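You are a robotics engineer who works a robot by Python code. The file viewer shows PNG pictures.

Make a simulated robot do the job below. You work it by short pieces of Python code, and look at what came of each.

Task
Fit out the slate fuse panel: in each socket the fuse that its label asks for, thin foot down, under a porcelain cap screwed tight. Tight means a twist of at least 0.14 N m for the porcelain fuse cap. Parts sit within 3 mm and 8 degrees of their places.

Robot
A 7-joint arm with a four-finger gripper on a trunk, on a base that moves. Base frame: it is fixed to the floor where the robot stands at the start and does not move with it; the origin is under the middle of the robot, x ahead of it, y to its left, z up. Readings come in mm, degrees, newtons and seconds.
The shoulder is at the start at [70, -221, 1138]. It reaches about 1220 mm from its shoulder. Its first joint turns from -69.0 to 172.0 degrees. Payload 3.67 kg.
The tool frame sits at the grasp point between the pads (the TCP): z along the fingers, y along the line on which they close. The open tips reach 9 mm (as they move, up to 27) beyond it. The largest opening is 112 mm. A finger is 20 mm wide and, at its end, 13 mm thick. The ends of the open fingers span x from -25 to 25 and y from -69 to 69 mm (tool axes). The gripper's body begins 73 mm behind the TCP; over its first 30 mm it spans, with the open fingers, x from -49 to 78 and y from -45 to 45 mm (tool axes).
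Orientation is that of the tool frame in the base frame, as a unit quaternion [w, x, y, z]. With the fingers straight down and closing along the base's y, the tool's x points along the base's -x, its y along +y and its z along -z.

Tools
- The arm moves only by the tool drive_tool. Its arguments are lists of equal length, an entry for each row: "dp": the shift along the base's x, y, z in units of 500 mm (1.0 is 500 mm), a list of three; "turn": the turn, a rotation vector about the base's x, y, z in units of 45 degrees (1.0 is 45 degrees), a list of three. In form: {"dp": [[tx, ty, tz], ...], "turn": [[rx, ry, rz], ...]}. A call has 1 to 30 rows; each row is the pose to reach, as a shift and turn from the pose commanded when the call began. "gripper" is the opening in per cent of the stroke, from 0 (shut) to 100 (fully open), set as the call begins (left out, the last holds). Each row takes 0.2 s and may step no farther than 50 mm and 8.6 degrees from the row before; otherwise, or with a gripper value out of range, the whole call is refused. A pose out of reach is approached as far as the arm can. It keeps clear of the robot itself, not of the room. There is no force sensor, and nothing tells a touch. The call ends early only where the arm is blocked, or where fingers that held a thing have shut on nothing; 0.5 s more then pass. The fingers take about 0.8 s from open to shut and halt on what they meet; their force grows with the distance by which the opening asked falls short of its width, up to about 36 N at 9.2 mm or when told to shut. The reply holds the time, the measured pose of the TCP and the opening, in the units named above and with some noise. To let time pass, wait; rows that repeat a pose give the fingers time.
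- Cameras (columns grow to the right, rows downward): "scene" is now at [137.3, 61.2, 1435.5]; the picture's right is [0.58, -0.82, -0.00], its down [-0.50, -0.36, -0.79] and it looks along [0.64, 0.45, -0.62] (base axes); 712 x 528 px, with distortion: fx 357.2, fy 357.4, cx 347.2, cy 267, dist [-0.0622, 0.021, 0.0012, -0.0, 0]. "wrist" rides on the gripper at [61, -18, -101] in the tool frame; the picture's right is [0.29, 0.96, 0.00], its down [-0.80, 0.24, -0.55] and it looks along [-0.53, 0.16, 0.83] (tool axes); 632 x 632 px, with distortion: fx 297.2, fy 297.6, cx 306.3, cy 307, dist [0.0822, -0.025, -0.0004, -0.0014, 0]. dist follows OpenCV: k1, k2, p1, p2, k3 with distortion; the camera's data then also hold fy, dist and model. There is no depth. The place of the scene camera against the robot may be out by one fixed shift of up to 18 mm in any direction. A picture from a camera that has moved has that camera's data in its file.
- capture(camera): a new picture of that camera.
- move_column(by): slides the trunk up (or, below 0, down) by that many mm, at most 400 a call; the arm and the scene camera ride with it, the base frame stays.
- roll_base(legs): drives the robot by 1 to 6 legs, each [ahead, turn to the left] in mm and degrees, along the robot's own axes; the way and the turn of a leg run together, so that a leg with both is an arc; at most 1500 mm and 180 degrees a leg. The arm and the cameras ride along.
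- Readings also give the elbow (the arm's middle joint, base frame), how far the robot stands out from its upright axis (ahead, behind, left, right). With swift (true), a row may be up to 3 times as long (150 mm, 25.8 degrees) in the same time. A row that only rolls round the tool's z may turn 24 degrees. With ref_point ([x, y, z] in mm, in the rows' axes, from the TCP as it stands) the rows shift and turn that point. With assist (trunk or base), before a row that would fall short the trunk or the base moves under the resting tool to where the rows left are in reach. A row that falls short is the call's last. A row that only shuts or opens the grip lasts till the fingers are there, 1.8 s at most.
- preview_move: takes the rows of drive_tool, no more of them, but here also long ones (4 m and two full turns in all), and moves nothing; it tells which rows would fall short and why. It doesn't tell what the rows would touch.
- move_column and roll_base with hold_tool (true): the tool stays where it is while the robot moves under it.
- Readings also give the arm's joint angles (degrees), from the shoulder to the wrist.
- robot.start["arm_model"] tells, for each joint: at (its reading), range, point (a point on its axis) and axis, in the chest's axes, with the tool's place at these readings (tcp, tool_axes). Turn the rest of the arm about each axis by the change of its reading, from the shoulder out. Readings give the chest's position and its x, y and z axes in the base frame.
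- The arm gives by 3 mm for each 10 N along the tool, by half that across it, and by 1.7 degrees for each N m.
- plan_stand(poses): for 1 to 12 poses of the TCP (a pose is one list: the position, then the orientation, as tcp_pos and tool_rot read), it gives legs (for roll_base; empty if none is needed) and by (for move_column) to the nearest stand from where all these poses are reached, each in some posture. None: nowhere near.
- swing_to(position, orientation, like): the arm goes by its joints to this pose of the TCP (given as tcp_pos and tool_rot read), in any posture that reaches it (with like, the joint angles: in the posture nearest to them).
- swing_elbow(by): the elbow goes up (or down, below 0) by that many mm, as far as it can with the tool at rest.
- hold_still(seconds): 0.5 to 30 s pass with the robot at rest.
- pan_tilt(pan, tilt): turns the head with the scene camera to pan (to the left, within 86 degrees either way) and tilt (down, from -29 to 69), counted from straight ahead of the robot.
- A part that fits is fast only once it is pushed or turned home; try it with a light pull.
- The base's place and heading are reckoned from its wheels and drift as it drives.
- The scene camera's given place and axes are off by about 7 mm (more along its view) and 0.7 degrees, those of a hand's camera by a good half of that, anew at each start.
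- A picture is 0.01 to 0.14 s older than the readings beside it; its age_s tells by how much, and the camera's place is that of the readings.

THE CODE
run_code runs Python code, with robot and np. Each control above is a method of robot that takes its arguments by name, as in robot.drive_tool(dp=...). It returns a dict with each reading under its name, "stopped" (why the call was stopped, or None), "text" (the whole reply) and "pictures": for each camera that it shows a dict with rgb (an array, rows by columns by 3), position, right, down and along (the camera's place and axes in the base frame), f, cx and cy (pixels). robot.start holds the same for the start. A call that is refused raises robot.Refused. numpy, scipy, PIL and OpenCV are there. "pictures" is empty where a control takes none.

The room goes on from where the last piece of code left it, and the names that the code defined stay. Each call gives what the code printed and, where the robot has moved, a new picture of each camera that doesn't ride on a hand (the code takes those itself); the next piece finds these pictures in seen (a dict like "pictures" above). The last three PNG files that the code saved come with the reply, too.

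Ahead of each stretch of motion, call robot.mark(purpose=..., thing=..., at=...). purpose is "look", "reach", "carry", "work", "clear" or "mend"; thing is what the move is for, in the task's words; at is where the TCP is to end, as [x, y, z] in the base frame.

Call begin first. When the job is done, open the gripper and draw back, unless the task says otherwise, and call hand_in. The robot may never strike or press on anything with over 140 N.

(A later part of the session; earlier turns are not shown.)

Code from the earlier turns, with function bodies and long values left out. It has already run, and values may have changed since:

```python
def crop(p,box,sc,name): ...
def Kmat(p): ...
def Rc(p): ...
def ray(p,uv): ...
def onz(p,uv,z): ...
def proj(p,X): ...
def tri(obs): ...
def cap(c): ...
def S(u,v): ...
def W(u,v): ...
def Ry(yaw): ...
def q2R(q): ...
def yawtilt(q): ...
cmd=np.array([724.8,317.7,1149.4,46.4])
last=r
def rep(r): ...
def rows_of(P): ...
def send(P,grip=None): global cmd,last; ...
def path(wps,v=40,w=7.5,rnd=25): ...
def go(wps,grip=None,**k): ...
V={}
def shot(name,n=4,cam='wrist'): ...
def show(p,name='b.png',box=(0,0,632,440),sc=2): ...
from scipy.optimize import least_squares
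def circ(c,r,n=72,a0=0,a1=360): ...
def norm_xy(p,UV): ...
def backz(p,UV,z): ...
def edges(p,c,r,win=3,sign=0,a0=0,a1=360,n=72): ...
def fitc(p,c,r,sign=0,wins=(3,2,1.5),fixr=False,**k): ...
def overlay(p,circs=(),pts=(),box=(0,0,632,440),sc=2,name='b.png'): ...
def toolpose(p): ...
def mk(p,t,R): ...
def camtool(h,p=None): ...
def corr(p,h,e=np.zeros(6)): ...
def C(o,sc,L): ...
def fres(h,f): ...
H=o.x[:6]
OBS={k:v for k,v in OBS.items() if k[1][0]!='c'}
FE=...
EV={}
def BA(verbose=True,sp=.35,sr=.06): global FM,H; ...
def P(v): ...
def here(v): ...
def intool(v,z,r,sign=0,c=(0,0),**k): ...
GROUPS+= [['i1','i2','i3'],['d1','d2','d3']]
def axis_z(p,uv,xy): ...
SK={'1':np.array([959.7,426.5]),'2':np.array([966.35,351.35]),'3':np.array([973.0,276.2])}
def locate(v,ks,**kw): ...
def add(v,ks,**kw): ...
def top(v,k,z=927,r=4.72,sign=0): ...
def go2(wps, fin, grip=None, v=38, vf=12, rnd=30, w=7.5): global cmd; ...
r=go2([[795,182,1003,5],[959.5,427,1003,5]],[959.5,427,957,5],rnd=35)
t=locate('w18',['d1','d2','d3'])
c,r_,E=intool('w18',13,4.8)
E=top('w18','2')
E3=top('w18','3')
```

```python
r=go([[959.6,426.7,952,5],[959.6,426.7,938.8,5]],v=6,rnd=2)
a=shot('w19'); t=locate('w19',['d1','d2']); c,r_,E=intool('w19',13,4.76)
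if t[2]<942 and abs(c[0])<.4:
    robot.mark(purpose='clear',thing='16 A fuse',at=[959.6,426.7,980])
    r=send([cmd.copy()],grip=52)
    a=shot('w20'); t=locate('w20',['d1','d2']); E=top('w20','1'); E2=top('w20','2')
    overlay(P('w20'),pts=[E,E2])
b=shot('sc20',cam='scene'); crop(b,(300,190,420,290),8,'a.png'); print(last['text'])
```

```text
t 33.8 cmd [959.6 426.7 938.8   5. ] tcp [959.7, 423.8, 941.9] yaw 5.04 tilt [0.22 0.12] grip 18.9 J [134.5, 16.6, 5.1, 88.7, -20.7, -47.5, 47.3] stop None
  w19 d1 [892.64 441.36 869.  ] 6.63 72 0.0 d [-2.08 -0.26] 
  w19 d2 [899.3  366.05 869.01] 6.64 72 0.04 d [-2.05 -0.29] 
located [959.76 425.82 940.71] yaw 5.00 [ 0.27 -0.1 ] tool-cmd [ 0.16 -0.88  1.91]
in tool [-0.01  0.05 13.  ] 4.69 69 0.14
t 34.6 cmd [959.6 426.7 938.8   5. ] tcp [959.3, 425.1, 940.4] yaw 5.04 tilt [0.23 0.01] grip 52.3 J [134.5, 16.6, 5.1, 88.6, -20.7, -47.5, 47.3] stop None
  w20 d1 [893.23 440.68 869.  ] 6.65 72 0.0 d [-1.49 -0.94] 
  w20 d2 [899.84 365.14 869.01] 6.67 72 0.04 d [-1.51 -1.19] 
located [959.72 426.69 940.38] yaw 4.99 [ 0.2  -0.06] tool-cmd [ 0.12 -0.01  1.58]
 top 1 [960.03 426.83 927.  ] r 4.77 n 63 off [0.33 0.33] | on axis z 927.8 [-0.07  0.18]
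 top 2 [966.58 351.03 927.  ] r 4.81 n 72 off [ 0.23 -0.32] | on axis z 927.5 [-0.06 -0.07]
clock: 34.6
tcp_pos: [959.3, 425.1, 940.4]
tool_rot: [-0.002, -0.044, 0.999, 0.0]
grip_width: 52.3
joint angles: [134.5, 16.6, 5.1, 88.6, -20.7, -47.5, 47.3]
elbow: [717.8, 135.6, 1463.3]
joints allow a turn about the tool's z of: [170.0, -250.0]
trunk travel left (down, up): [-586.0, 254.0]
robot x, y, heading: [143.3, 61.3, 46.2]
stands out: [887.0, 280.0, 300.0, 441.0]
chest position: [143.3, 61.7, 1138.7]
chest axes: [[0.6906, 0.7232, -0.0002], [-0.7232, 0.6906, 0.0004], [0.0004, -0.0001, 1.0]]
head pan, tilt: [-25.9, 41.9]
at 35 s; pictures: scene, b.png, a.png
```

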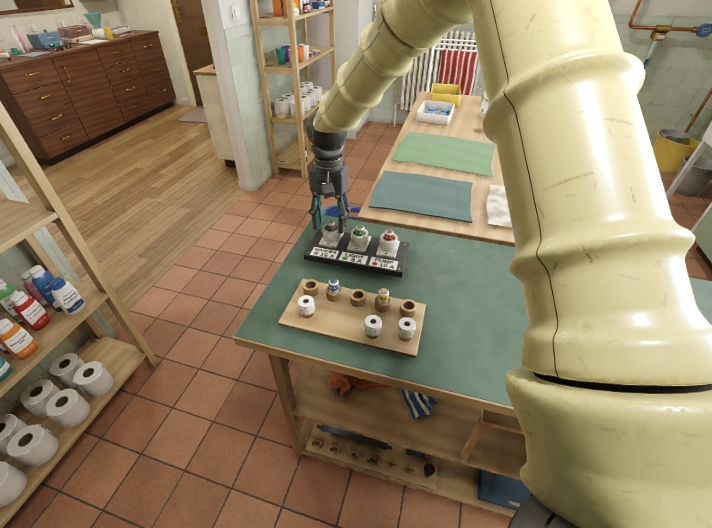

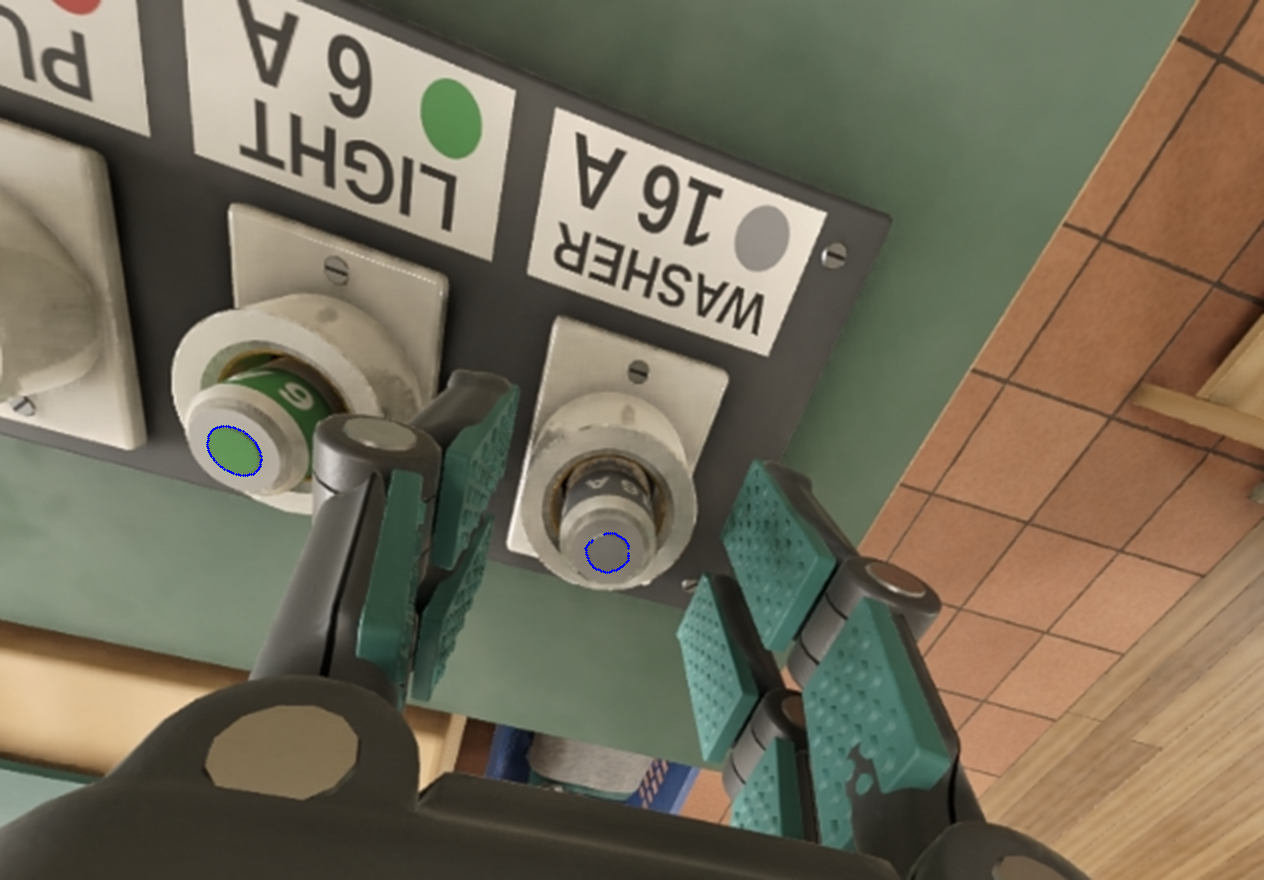

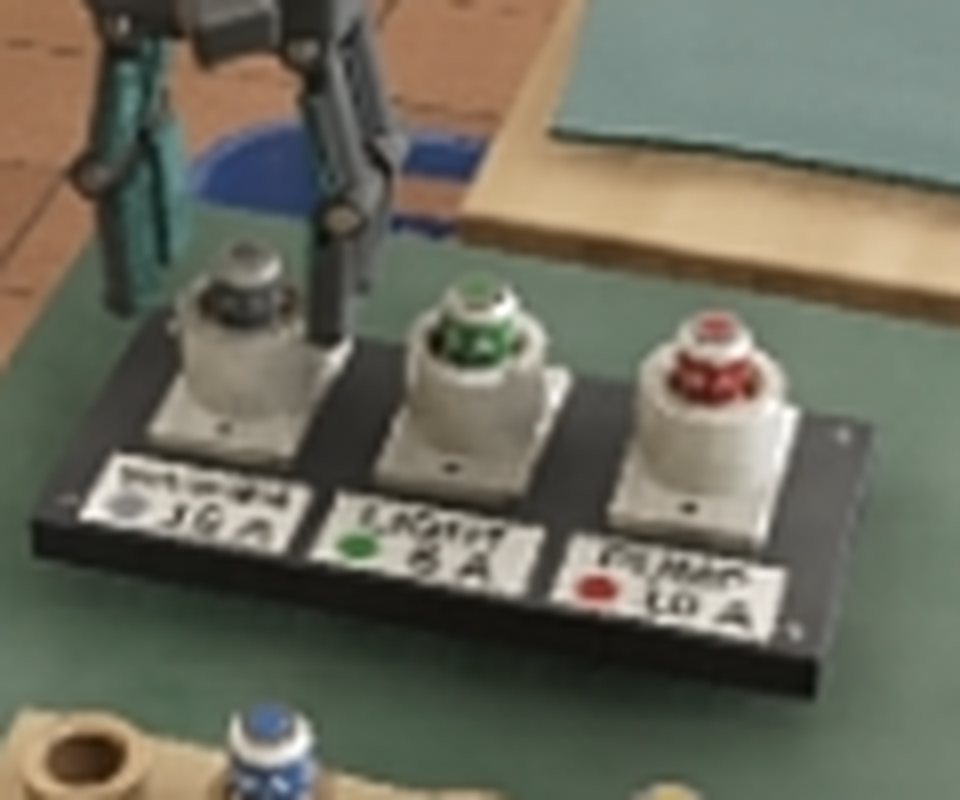

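```python
for v,k,n in (('w10','2','f2'),('w13','2','f2'),('w15','2','f2'),('w18','2','f2'),('w20','2','f2')):
    FE['f2']=np.r_[SK['2'],927.2,4.8]; add(v,['f2'])
FE['c3']=np.array([729.2,170.4,896.7,6.36])
BA(sp=.7,sr=.08,verbose=False)
for k in ('c1','c2','c3','f2','s1','s2','s3','i1','i3','d1','d2','d3','green','b1'): print(k,FE[k])
for v in ('w9','w10','w14','w15','w19','w20'): print(v,here(v))
top('w15','3');top('w20','1')
c=FE['c2'][:2]
overlay(P('w16'),circs=[(np.r_[c,897],16),(np.r_[c,873],17),(np.r_[c,857],13),(np.r_[c,894],6.35),(np.r_[FE['c3'][:2],895],17)],box=(290,10,600,180),sc=5,name='a.png')
def prev(wps):
    dp,tn_=rows_of(wps); r=robot.preview_move(dp=dp,turn=tn_); print(r['text'])
prev([[959.6,426.7,985,5],[840,400,980,105],[714.7,380.2,965,205],[714.7,380.2,908,205],[714.7,380.2,1000,205],[959.7,426.5,1000,205],[959.7,426.5,944,205],[959.7,426.5,944,100],[959.7,426.5,942,0],[959.7,426.5,941,-115]])
```

```text
w10 f2 [966.45 351.02 927.2 ] 4.77 69 0.09 d [ 0.1  -0.33] 
  w13 f2 [966.46 350.73 927.2 ] 4.84 68 0.06 d [ 0.11 -0.62] 
  w15 f2 [966.51 351.39 927.2 ] 4.71 61 0.16 d [0.16 0.04] 
  w18 f2 [966.48 351.12 927.2 ] 4.82 72 0.05 d [ 0.13 -0.23] 
  w20 f2 [966.46 351.13 927.2 ] 4.8 72 0.04 d [ 0.11 -0.22] 
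H [-1.74  1.46 -3.69  0.01 -0.06  0.09] +- [0.37 0.24 0.89 0.07 0.1  0.07] FM [25.26  4.95  0.24  9.13 25.99]
c1 [714.61 379.95 897.32   6.35]
c2 [712.   234.26 897.44   6.41]
c3 [728.94 170.68 897.38   6.35]
f2 [965.29 350.46 927.67   4.78]
s1 [958.63 425.53 907.68  22.16]
s2 [965.09 350.81 907.67  22.16]
s3 [971.83 275.85 907.63  21.93]
i1 [958.56 425.69 905.87  14.17]
i3 [971.73 276.22 905.82  13.84]
d1 [893.83 440.57 870.17   6.57]
d2 [900.39 365.76 870.17   6.57]
d3 [906.95 290.92 870.19   6.57]
green [786.13 291.2  907.53   4.71]
b1 [671.98 426.64 857.76  -0.  ]
w9 (array([966.06, 350.94, 940.79]), np.float64(5.055325050530333), array([ 0.4 , -0.27]))
w10 (array([966.24, 350.01, 940.13]), np.float64(5.0401557339873255), array([0.11, 0.14]))
w14 (array([972.34, 276.44, 941.09]), np.float64(5.011504725687751), array([0.24, 0.07]))
w15 (array([971.98, 276.01, 941.52]), np.float64(5.050861124476788), array([0.3 , 0.08]))
w19 (array([958.84, 425.  , 940.82]), np.float64(5.007198775725883), array([ 0.27, -0.08]))
w20 (array([958.8 , 425.84, 940.46]), np.float64(4.981153614756934), array([ 0.2 , -0.06]))
 top 3 [972.43 276.7  927.  ] r 4.72 n 68 off [-0.57  0.5 ] | on axis z 926.3 [-0.24  0.63]
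 top 1 [959.15 425.99 927.  ] r 4.77 n 63 off [-0.55 -0.51] | on axis z 925.7 [ 0.1  -0.27]
every row is in reach
at 35 s; pictures: scene, a.png
```

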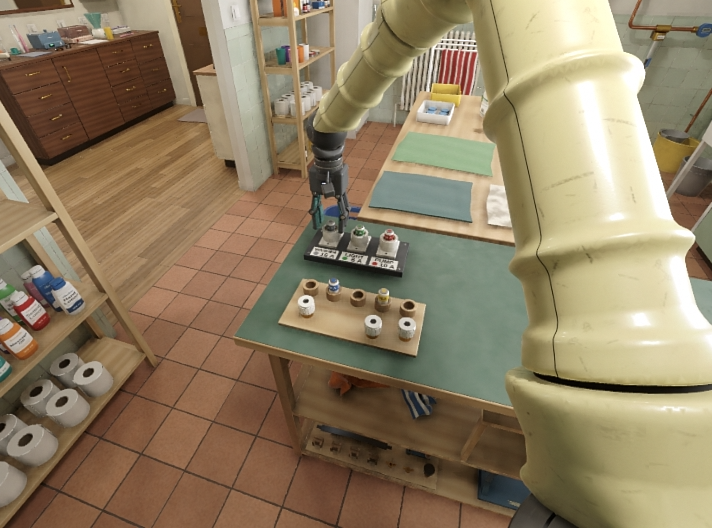

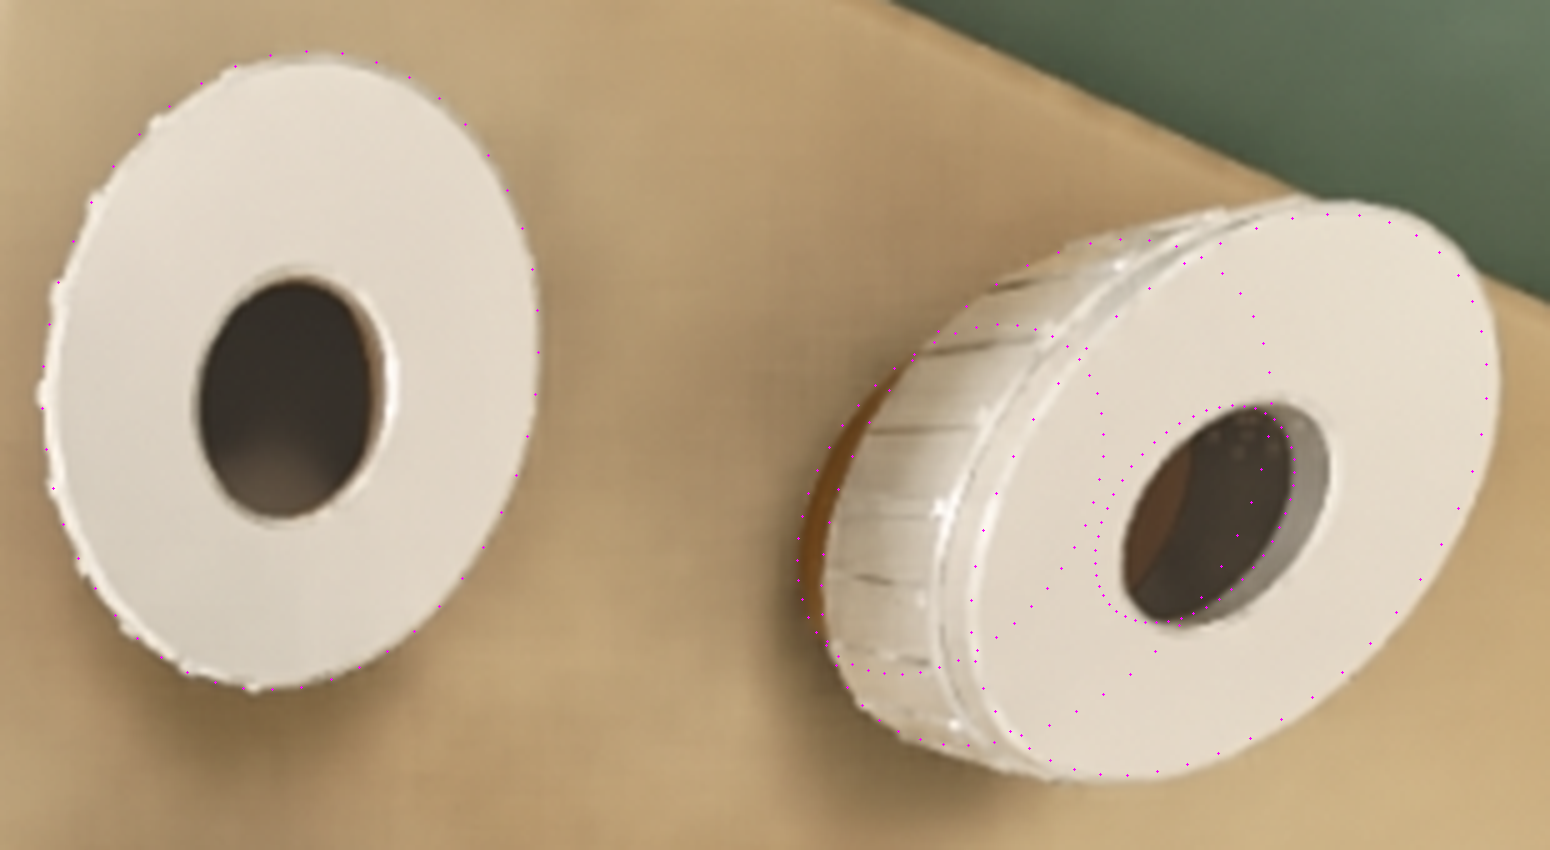

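```python
SK={'1':np.array([958.6,425.55]),'2':np.array([965.2,350.7]),'3':np.array([971.8,276.0])}
robot.mark(purpose='reach',thing='porcelain cap',at=[714.6,380,908])
r=go([[959.6,426.7,982,25],[715,380.2,972,192],[715,380.2,940,205]],w=8.3,rnd=28)
a=shot('w21'); t=locate('w21',['c1','blue']); print(last['text'])
overlay(P('w21'),circs=[(FE[k][:3],FE[k][3]) for k in ('c1','c2','c3','blue','yellow')],pts=[E for k,E in OBS.items() if k[0]=='w21'])
```

```text
t 40.2 cmd [715.  380.2 940.  205. ] tcp [714.5, 379.9, 942.3] yaw -154.93 tilt [-0.11 -0.02] grip 52.3 J [134.6, 39.0, 37.2, 121.1, -68.4, -57.5, -98.9] stop None
  w21 c1 [714.19 380.85 897.32] 6.64 72 0.06 d [-0.43  0.89] 
  w21 blue [781.65 347.25 907.55] 4.78 72 0.04 d [-0.48  1.16] 
located [713.67 379.79 940.78] yaw -155.01 [-0.13  0.06] tool-cmd [-1.33 -0.41  0.78]
clock: 40.2
tcp_pos: [714.5, 379.9, 942.3]
tool_rot: [0.0, 0.976, 0.217, 0.001]
grip_width: 52.3
joint angles: [134.6, 39.0, 37.2, 121.1, -68.4, -57.5, -98.9]
elbow: [793.2, -24.7, 1408.3]
joints allow a turn about the tool's z of: [310.0, -70.0]
trunk travel left (down, up): [-586.0, 254.0]
robot x, y, heading: [143.3, 61.3, 46.2]
stands out: [714.0, 280.0, 300.0, 627.0]
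chest position: [143.2, 61.6, 1138.3]
chest axes: [[0.6907, 0.7232, -0.0001], [-0.7232, 0.6907, 0.0003], [0.0003, -0.0002, 1.0]]
head pan, tilt: [-25.9, 41.9]
at 40 s; pictures: scene, b.png
```

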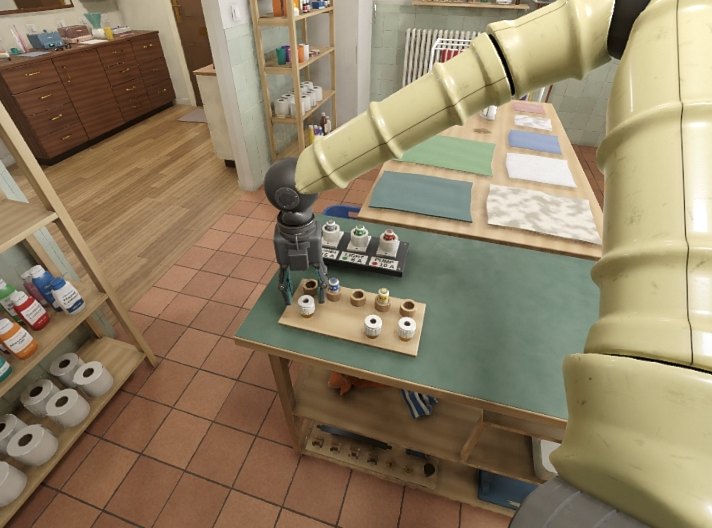

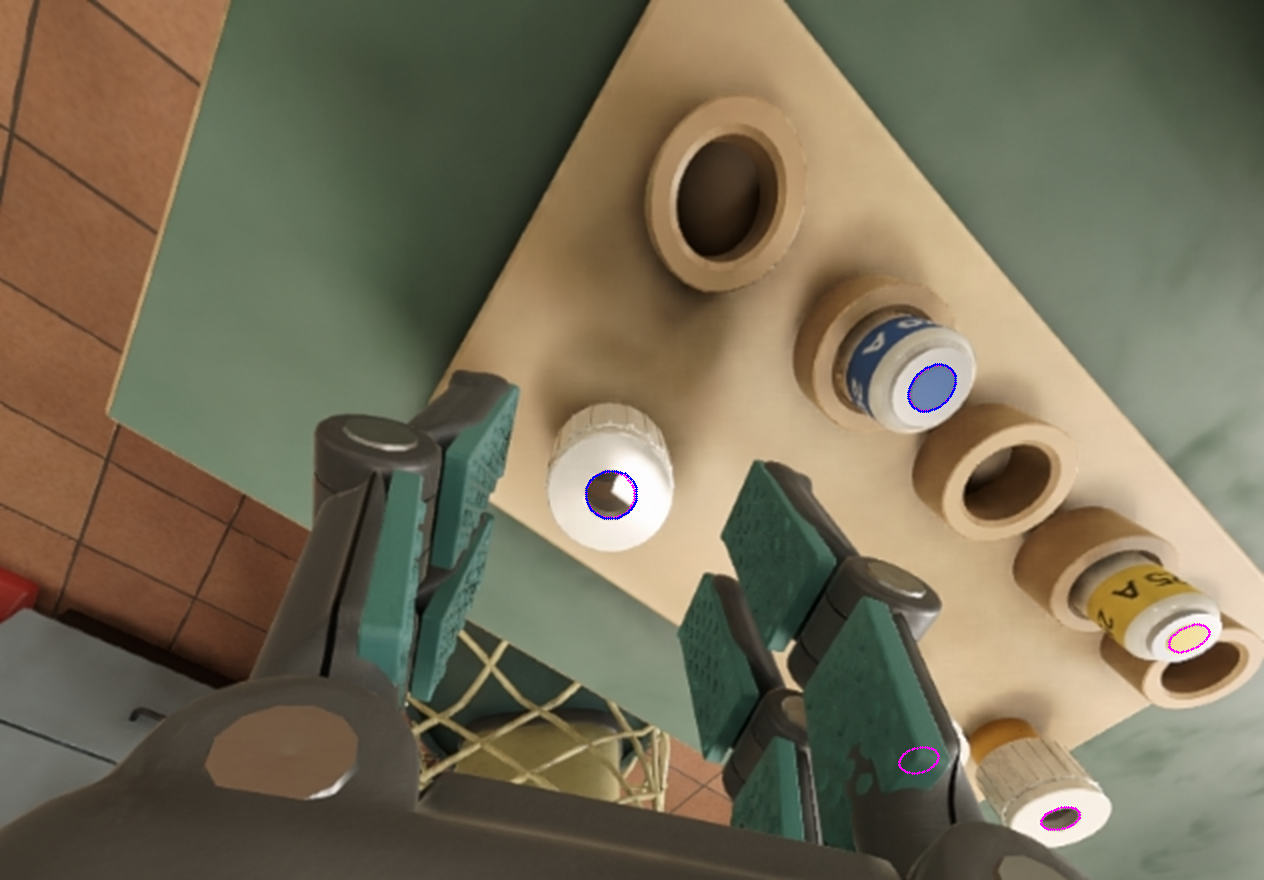

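```python
add('w21',['yellow','c3'])
r=go([[715.5,380.4,907,205]],v=16)
a=shot('w22'); t=locate('w22',['c1','blue']); c,r_,E=intool('w22',t[2]-897.4,6.5,sign=1)
assert np.linalg.norm(c[:2])<2.5
d=FE['c1'][:2]-t[:2]
r=send([cmd+np.r_[d*.8,0,0]]*3,grip=28.5)
a=shot('w23'); t=locate('w23',['blue']); c,r_,E=intool('w23',t[2]-897.4,6.5,sign=1)
overlay(P('w23'),pts=[E])
```

```text
w21 yellow [789.97 236.5  907.54] 4.9 72 0.07 d [-0.42  0.49] 
  w21 c3 [728.77 170.52 897.38] 6.19 68 0.08 d [-0.17 -0.17] 
t 41.2 cmd [715.5 380.4 907.  205. ] tcp [715.2, 379.6, 909.6] yaw -155.04 tilt [ 0. -0.] grip 52.3 J [132.2, 37.9, 35.6, 121.1, -70.9, -54.4, -97.4] stop None
  w22 c1 [714.42 380.62 897.32] 6.58 70 0.08 d [-0.19  0.67] 
  w22 blue [782.17 346.83 907.55] 4.8 72 0.03 d [0.04 0.74] 
located [714.07 379.75 907.72] yaw -155.15 [-0.17  0.06] tool-cmd [-1.43 -0.65  0.72]
in tool [ 0.54  0.1  10.32] 6.56 70 0.07
t 42.4 cmd [715.93 380.56 907.   205.  ] tcp [717.0, 379.3, 909.1] yaw -155.04 tilt [ 0. -0.] grip 32.5 J [132.2, 37.9, 35.6, 121.0, -70.8, -54.4, -97.5] stop None
  w23 blue [782.73 346.77 907.55] 4.8 72 0.03 d [0.6  0.68] 
located [715.02 380.39 907.96] yaw -155.16 [-0.15  0.04] tool-cmd [-0.92 -0.17  0.96]
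in tool [-0.    0.33 10.56] 6.6 66 0.09
at 42 s; pictures: scene, b.png
```

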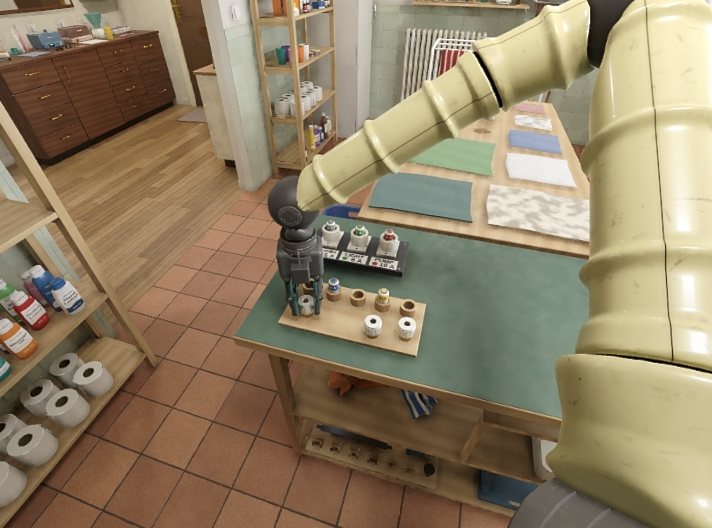

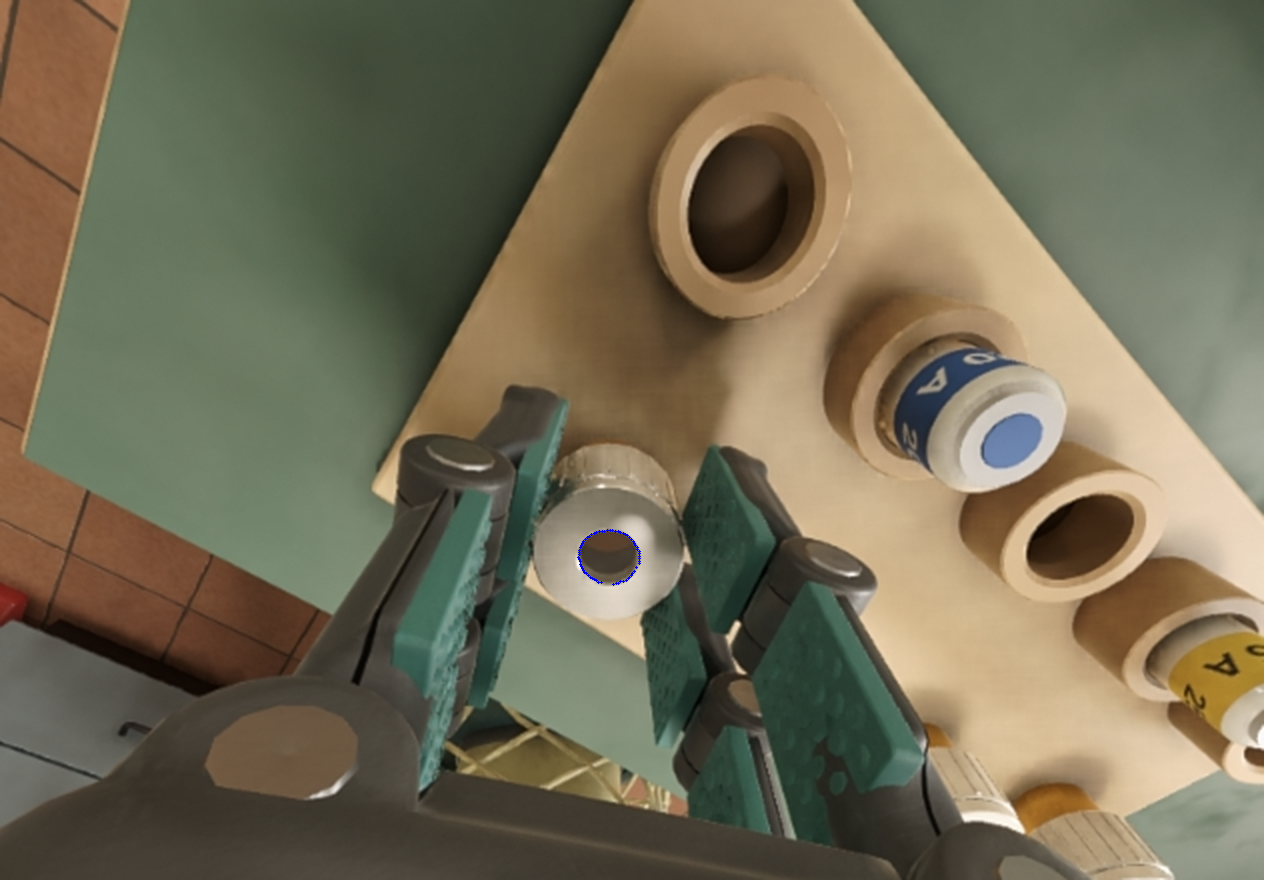

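```python
robot.mark(purpose='carry',thing='porcelain cap to the WASHER socket',at=[958.6,425.6,945])
r=go2([[715.9,380.6,985,208],[958.8,425.8,1010,225]],[958.8,425.8,985,225],rnd=45)
FE['f1']=np.r_[SK['1'],927.7,4.78]; FE['f3']=np.r_[SK['3'],927.7,4.78]
a=shot('w24'); t=locate('w24',['f2','f3','d1','d2','d3','s2']); c,r_,E=intool('w24',10.5,6.55,sign=1); print(last['text'])
overlay(P('w24'),circs=[(FE[k][:3],FE[k][3]) for k in GROUPS[2]],pts=[E for k,E in OBS.items() if k[0]=='w24'])
```

```text
t 45.4 cmd [958.8 425.8 985.  225. ] tcp [957.8, 424.5, 985.8] yaw -135.23 tilt [ 0.04 -0.11] grip 32.5 J [125.6, 41.4, 42.1, 88.4, -61.8, -70.3, -147.6] stop None
  w24 f2 [973.73 349.26 927.67] 10.61 21 0.15 d [ 8.44 -1.2 ] REJ
  w24 f3 [971.36 275.58 927.7 ] 2.83 33 0.22 d [-0.44 -0.42] REJ
  w24 d1 [893.99 439.07 870.17] 5.53 15 0.29 d [ 0.16 -1.5 ] REJ
  w24 d2 [899.32 367.33 870.17] 6.53 42 0.07 d [-1.07  1.57] 
  w24 d3 [907.67 290.39 870.19] 8.82 42 0.35 d [ 0.72 -0.53] REJ
  w24 s2 [963.45 348.81 907.67] 22.35 21 0.51 d [-1.65 -2.  ] REJ
located [958.34 425.08 985.95] yaw -135.06 [-0.06 -0.21] tool-cmd [-0.46 -0.72  0.95]
in tool [-0.19 -0.02 10.5 ] 6.79 68 0.1
clock: 45.4
tcp_pos: [957.8, 424.5, 985.8]
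tool_rot: [-0.001, 0.925, 0.381, 0.0]
grip_width: 32.5
joint angles: [125.6, 41.4, 42.1, 88.4, -61.8, -70.3, -147.6]
elbow: [825.9, -14.7, 1349.0]
joints allow a turn about the tool's z of: [360.0, -20.0]
trunk travel left (down, up): [-586.0, 254.0]
robot x, y, heading: [143.3, 61.3, 46.2]
stands out: [914.0, 280.0, 300.0, 646.0]
chest position: [143.6, 61.5, 1138.0]
chest axes: [[0.6906, 0.7232, -0.0003], [-0.7232, 0.6906, 0.0007], [0.0007, -0.0003, 1.0]]
head pan, tilt: [-25.9, 41.9]
at 45 s; pictures: scene, b.png
```

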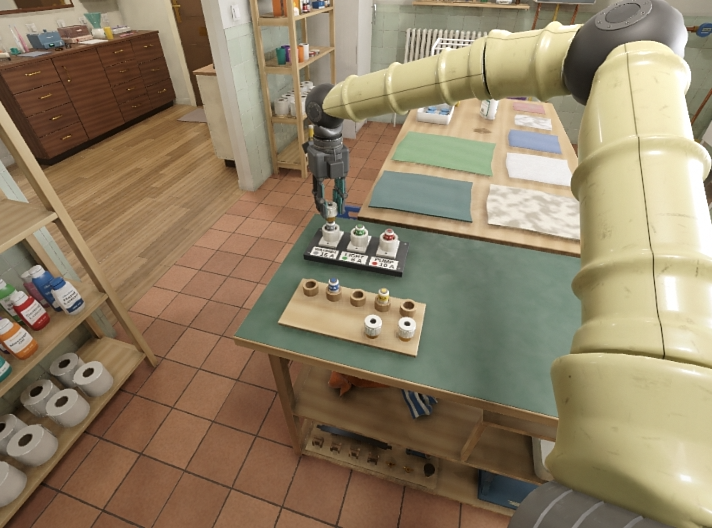

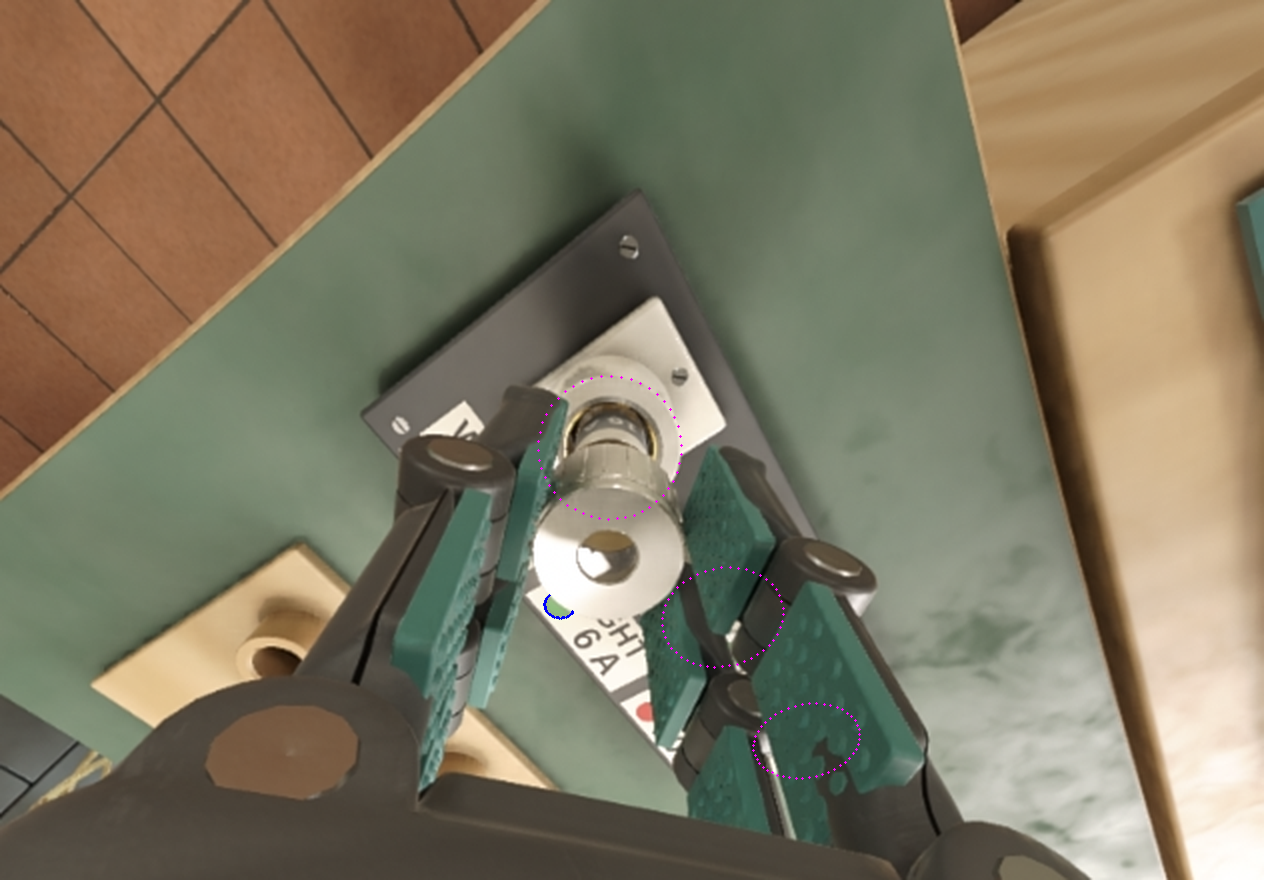

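```python
del OBS['w24','d2']
ey=(SK['1']-SK['3']); ey/=np.linalg.norm(ey); ex=np.array([ey[1],-ey[0]]); O=(SK['1']+SK['2']+SK['3'])/3
def pf(X): return np.array([(X[:2]-O)@ex,(X[:2]-O)@ey,X[2]])
def fp(a,b,z): return np.r_[O+a*ex+b*ey,z]
sm={'p1':{'w6':(987,322),'w7':(1066,332),'w8':(1089,343),'w10':(1104,344),'w20':(834,255)},'p3':{'w6':(286,58),'w13':(538,141),'w15':(524,139),'w2':(415,551)},'p4':{'w6':(292,409),'w7':(230,434),'w2':(397,691)},
't1':{'w6':(835,405),'w7':(880,430),'w13':(1094,495),'w15':(1125,518),'w20':(638,372)},'t2':{'w6':(637,341),'w7':(642,355),'w13':(878,431),'w20':(336,270)},'t3':{'w6':(411,263),'w7':(365,260),'w13':(643,357),'w15':(639,371)}}
for k,m in sm.items():
    X,e=tri([(P(v),W(*uv)) for v,uv in m.items()]); print(k,X,pf(X),np.abs(e).max())
p=corr(V['w24'],H)
for uv,z in (((400,425),871),((628,247),871),((680,376),878.5)): print(pf(onz(p,W(*uv),z)))
for kw in (dict(r=13.9,z=905.8,sign=1),dict(r=22.2,z=907.7,sign=0)):
    c,r_,E,e=fitc(p,np.r_[SK['1'],kw['z']],kw['r'],sign=kw['sign'],a0=-20,a1=130,n=40,fixr=True); print(c,c[:2]-SK['1'],len(E),e)
print(toolpose(V['w24'])[0])
overlay(p,circs=[(np.r_[SK['1'],905.8],13.9),(np.r_[SK['1'],907.7],22.2)],box=(240,150,380,320),sc=7)
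```

```text
p1 [890.37 458.59 870.53] [-65.06 114.   870.53] 0.4
p3 [910.3  231.13 870.09] [ -65.21 -114.33  870.09] 0.6
p4 [1007.37  240.05  871.32] [  32.28 -113.98  871.32] 0.2
t1 [930.5  423.01 878.27] [-28.22  75.03 878.27] 0.5
t2 [937.06 348.21 878.47] [-28.26  -0.06 878.47] 0.2
t3 [943.67 273.44 878.13] [-28.24 -75.12 878.13] 0.2
[-65.68 116.45 871.  ]
[ 32.13 116.5  871.  ]
[ 27.48  77.33 878.5 ]
[957.94 427.82 905.8 ] [-0.66  2.27] 29 0.17982735255680105
[958.44 426.06 907.7 ] [-0.16  0.51] 22 0.32315520106130613
[957.36 426.68 985.97]
at 45 s; pictures: b.png
```

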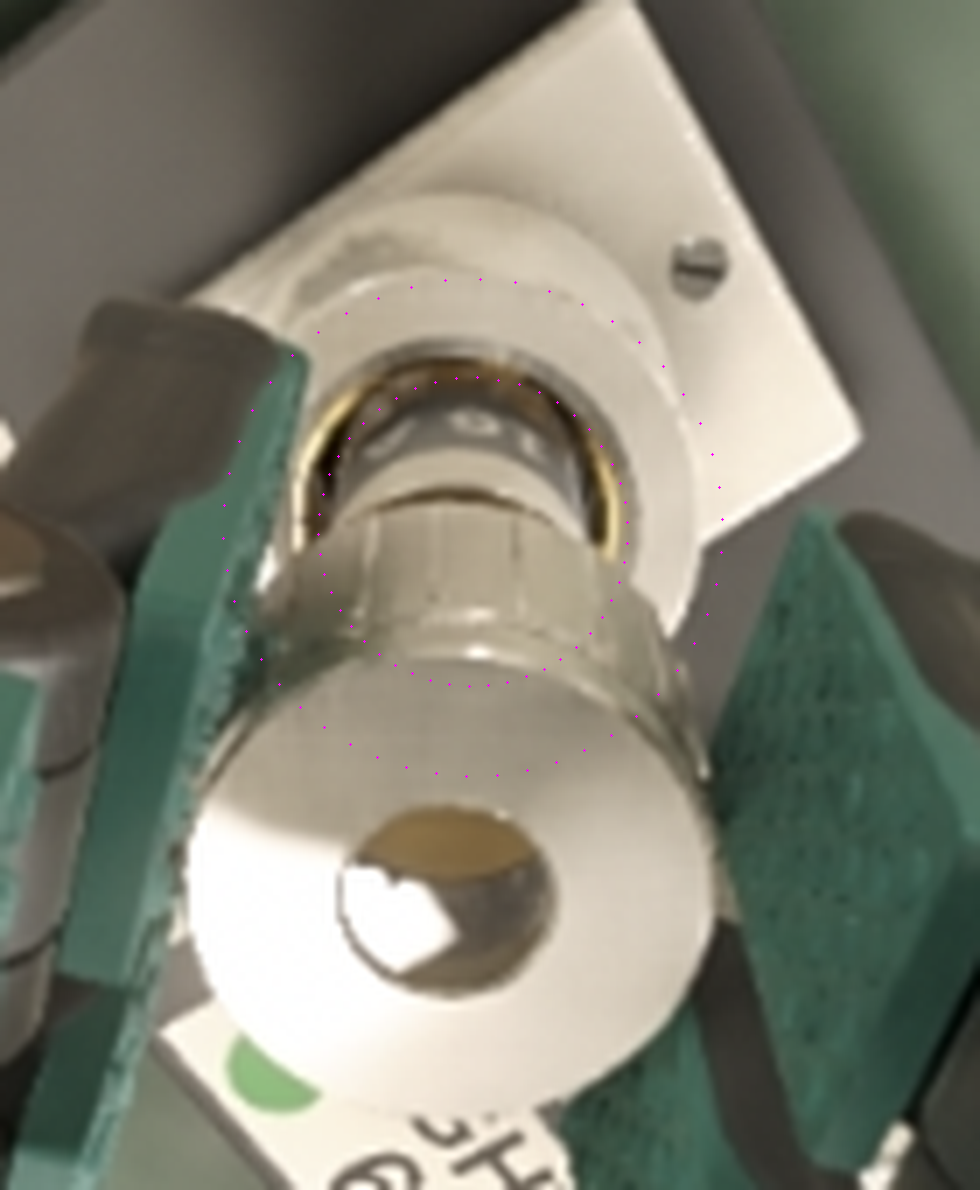

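```python
for k,(a_,b_) in {'p1':(-65.15,114.1),'p2':(32.4,114.1),'p3':(-65.15,-114.2),'p4':(32.4,-114.1)}.items(): FE[k]=np.r_[fp(a_,b_,870.8),3.3]
for i,b_ in (('1',75.05),('2',0),('3',-75.1)):
    FE['t'+i]=np.r_[fp(-28.2,b_,878.3),2.9]; FE['u'+i]=np.r_[fp(28.1,b_,878.3),2.9]
MARK=['d1','d2','d3','p1','p2','p3','p4','t1','t2','t3','u1','u2','u3']
def loc2(v,extra=(),verbose=False):
    obs={}
    for it in range(2):
        p=P(v); obs={}
        for k in MARK+list(extra):
            if (FE[k][:3]-p['position'])@p['along']<40: continue
            u=proj(p,FE[k][:3])[0]
            if u.min()<8 or u[0]>624 or u[1]>440: continue
            try:
                c,r_,E,e=fitc(p,FE[k][:3],FE[k][3],sign=1 if k[0] in 'dtu' else 0,wins=(5,3,2,1.5) if it==0 else (2,1.5))
            except Exception: continue
            d=(c-FE[k][:3])[:2]; ok=len(E)>44 and abs(r_-FE[k][3])<.4 and e<.17 and np.linalg.norm(d)<(3.5 if it==0 else 1.2)
            if verbose and it: print('  ',k,d,round(r_,2),len(E),round(e,2),ok)
            if ok: obs[k]=(proj(p,c)[0],E)
        def res(e):
            q=corr(V[v],H,e)
            return np.concatenate([e[:3]/.8,e[3:]/.08]+[(onz(q,u,FE[k][2])-FE[k][:3])[:2]/(.15 if k[0]=='d' else .3) for k,(u,E) in obs.items()])
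        EV[v]=least_squares(res,EV.get(v,np.zeros(6)),loss='soft_l1').x
    t,y,tl=here(v); dy=(y-V[v]['cmd'][3]+180)%360-180
    print('loc',list(obs),t,'yaw-cmd %.2f'%dy,'tilt',tl,'tool-cmd',t-V[v]['cmd'][:3]); V[v]['E']=[E for u,E in obs.values()]; return t
EV['w24']=np.array([.68,-2.28,0,0,0,0]); t=loc2('w24',verbose=True)
d=SK['1']-t[:2]; print(d); assert np.linalg.norm(d-[.55,1.15])<.6
xy=cmd[:2]+.85*d
r=go([[*xy,981,225],[*xy,951,225]],v=7,rnd=2)
a=shot('w25'); t=loc2('w25'); c,r_,E=intool('w25',10.5,6.6,sign=1)
overlay(P('w25'),pts=a['E']+[E])
b=shot('sc25',cam='scene'); crop(b,(300,180,420,280),8,'a.png')
```

```text
d1 [ 0.18 -1.07] 6.85 10 0.29 False
   d2 [-0.31  0.12] 6.53 43 0.07 False
   d3 [ 0.09 -0.07] 6.79 50 0.16 True
   p1 [-0.01  0.4 ] 2.85 72 0.07 False
   p2 [0.56 0.61] 2.87 54 0.12 False
   p3 [-0.78 -0.15] 5.71 29 0.16 False
   p4 [ 1.08 -0.44] 5.68 20 0.16 False
   t1 [0.01 1.1 ] 2.99 29 0.2 False
   t2 [ 0.8  -0.44] 3.1 34 0.21 False
   t3 [-2.58  0.25] 2.79 29 0.26 False
   u1 [-0.29  0.38] 2.8 66 0.14 True
   u2 [-8.03  6.28] 11.79 24 0.3 False
   u3 [-0.87 -0.04] 2.52 34 0.14 False
loc ['d3', 'u1'] [958.04 425.15 985.87] yaw-cmd -0.12 tilt [-0.07 -0.21] tool-cmd [-0.76 -0.65  0.87]
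[0.56 0.4 ]
Traceback (most recent call last):
  File "code30", line 26, in <module>
    d=SK['1']-t[:2]; print(d); assert np.linalg.norm(d-[.55,1.15])<.6
                                      ^^^^^^^^^^^^^^^^^^^^^^^^^^^^^^^
AssertionError
at 45 s; pictures: none, as the robot has not moved
```

```python
for k in MARK[3:]: FE[k][3]=2.85
t=loc2('w24'); d=SK['1']-t[:2]; print(d); assert np.linalg.norm(d-[.5,.7])<.6
xy=cmd[:2]+.85*d
r=go([[*xy,981,225],[*xy,951,225]],v=7,rnd=2)
a=shot('w25'); t=loc2('w25'); c,r_,E=intool('w25',10.5,6.6,sign=1)
overlay(P('w25'),pts=a['E']+[E])
b=shot('sc25',cam='scene'); crop(b,(300,180,420,280),8,'a.png')
```

```text
loc ['d3', 'p1', 'p2', 'u1'] [957.77 424.66 985.26] yaw-cmd -0.10 tilt [-0.06 -0.21] tool-cmd [-1.03 -1.14  0.26]
[0.83 0.89]
t 47.0 cmd [959.5  426.56 951.   225.  ] tcp [958.8, 425.4, 954.3] yaw -135.23 tilt [ 0.13 -0.32] grip 32.5 J [123.3, 41.6, 41.9, 88.7, -63.0, -68.1, -147.2] stop None
loc ['d2', 'd3', 'p1', 'u1'] [958.82 425.2  953.88] yaw-cmd -0.06 tilt [ 0.02 -0.4 ] tool-cmd [-0.68 -1.36  2.88]
in tool [-0.22 -0.05 10.5 ] 6.77 62 0.09
at 47 s; pictures: scene, b.png, a.png
```

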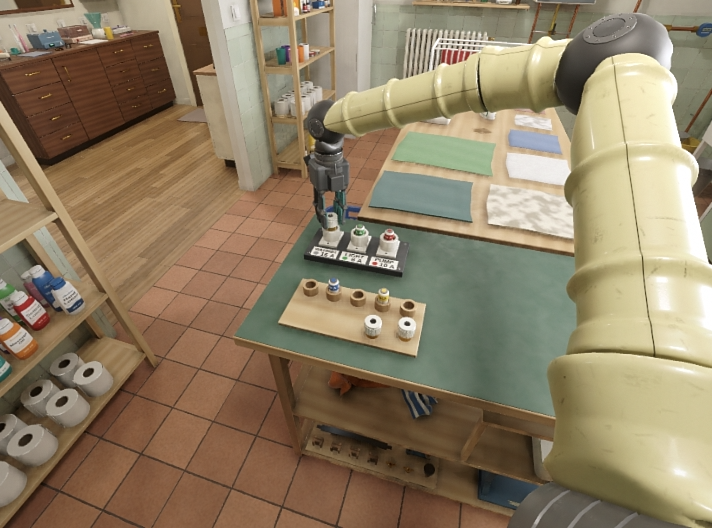

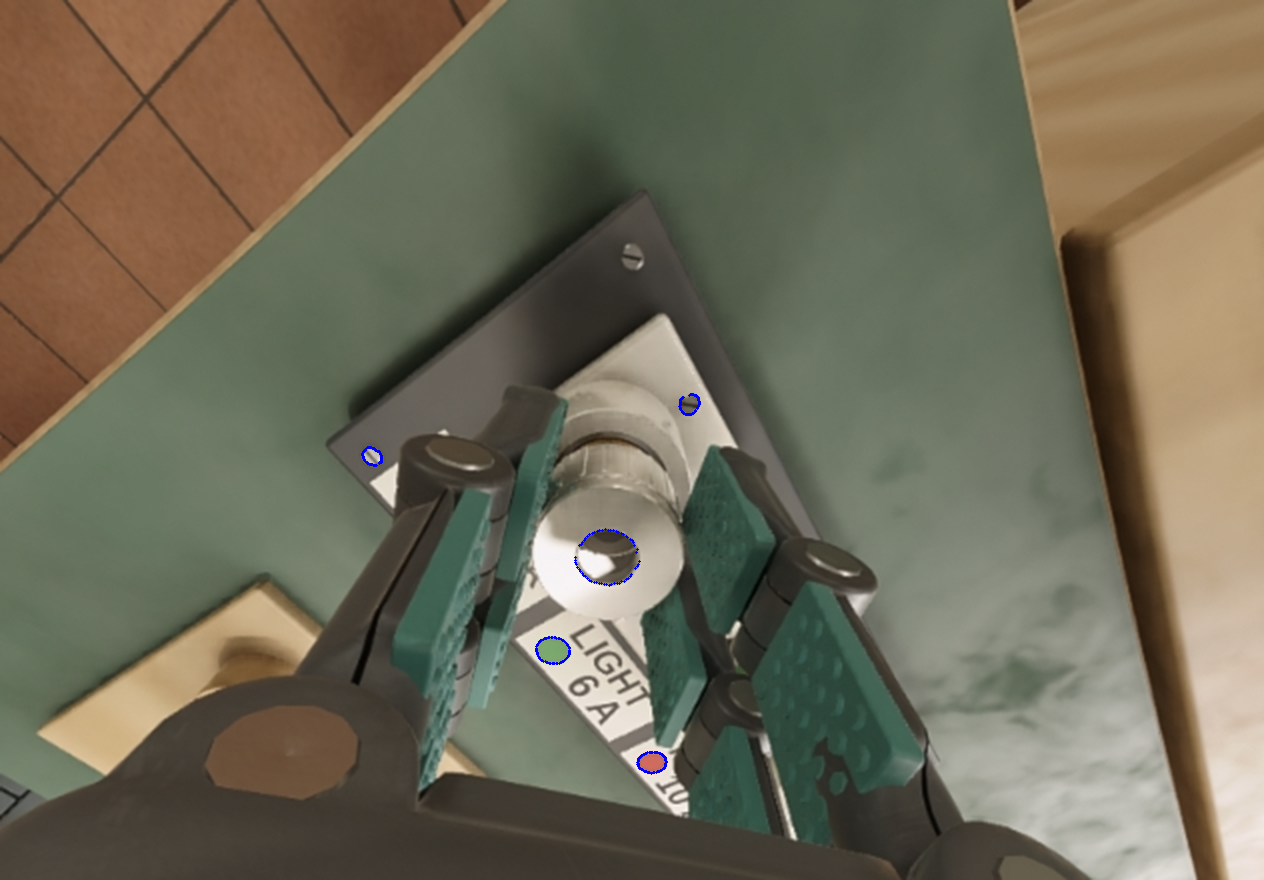

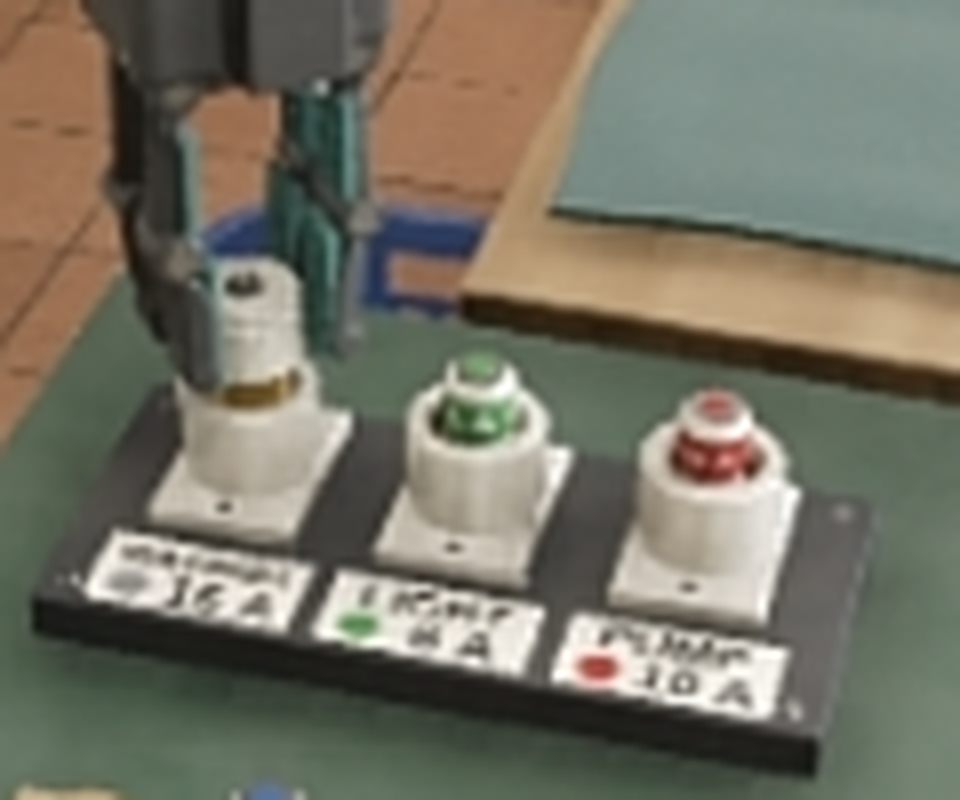

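```python
def turn(da,dz,step=15,dxy=(0,0),grip=None):
    n=int(np.ceil(abs(da)/step)); u=np.arange(1,n+1)/n
    return send([cmd+np.r_[dxy[0]*x,dxy[1]*x,dz*x,da*x] for x in u],grip)
def look(v,z=10.5,sc=True):
    a=shot(v); t=loc2(v)
    try: c,r_,E=intool(v,z,6.6,sign=1)
    except Exception: E=np.zeros((0,2))
    overlay(P(v),pts=a['E'])
    if sc: b=shot('sc'+v,cam='scene'); crop(b,(300,180,420,280),8,'a.png')
    return t
robot.mark(purpose='work',thing='screw the porcelain cap into the WASHER socket',at=[958.6,425.6,945])
r=turn(-120,-1.2,dxy=(-.3,-.3)); t=look('w26'); print(last['text'])
```

```text
t 49.1 cmd [959.2  426.26 949.8  105.  ] tcp [959.5, 425.6, 951.9] yaw 104.79 tilt [-0.07 -0.09] grip 32.5 J [131.5, 31.1, 23.4, 88.7, -46.6, -57.2, -35.4] stop None
loc ['d2', 'd3', 'u2'] [958.69 425.65 952.9 ] yaw-cmd -0.21 tilt [-0.09 -0.17] tool-cmd [-0.51 -0.61  3.1 ]
in tool [ 0.13 -0.07 10.5 ] 6.47 67 0.05
clock: 49.1
tcp_pos: [959.5, 425.6, 951.9]
tool_rot: [-0.001, 0.792, -0.61, 0.0]
grip_width: 32.5
joint angles: [131.5, 31.1, 23.4, 88.7, -46.6, -57.2, -35.4]
elbow: [782.6, 44.4, 1408.3]
joints allow a turn about the tool's z of: [270.0, -150.0]
trunk travel left (down, up): [-586.0, 254.0]
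robot x, y, heading: [143.3, 61.3, 46.2]
stands out: [892.0, 280.0, 300.0, 571.0]
chest position: [143.4, 61.7, 1138.0]
chest axes: [[0.6907, 0.7231, -0.0003], [-0.7231, 0.6907, 0.0005], [0.0005, -0.0001, 1.0]]
head pan, tilt: [-25.9, 41.9]
at 49 s; pictures: scene, b.png, a.png
```

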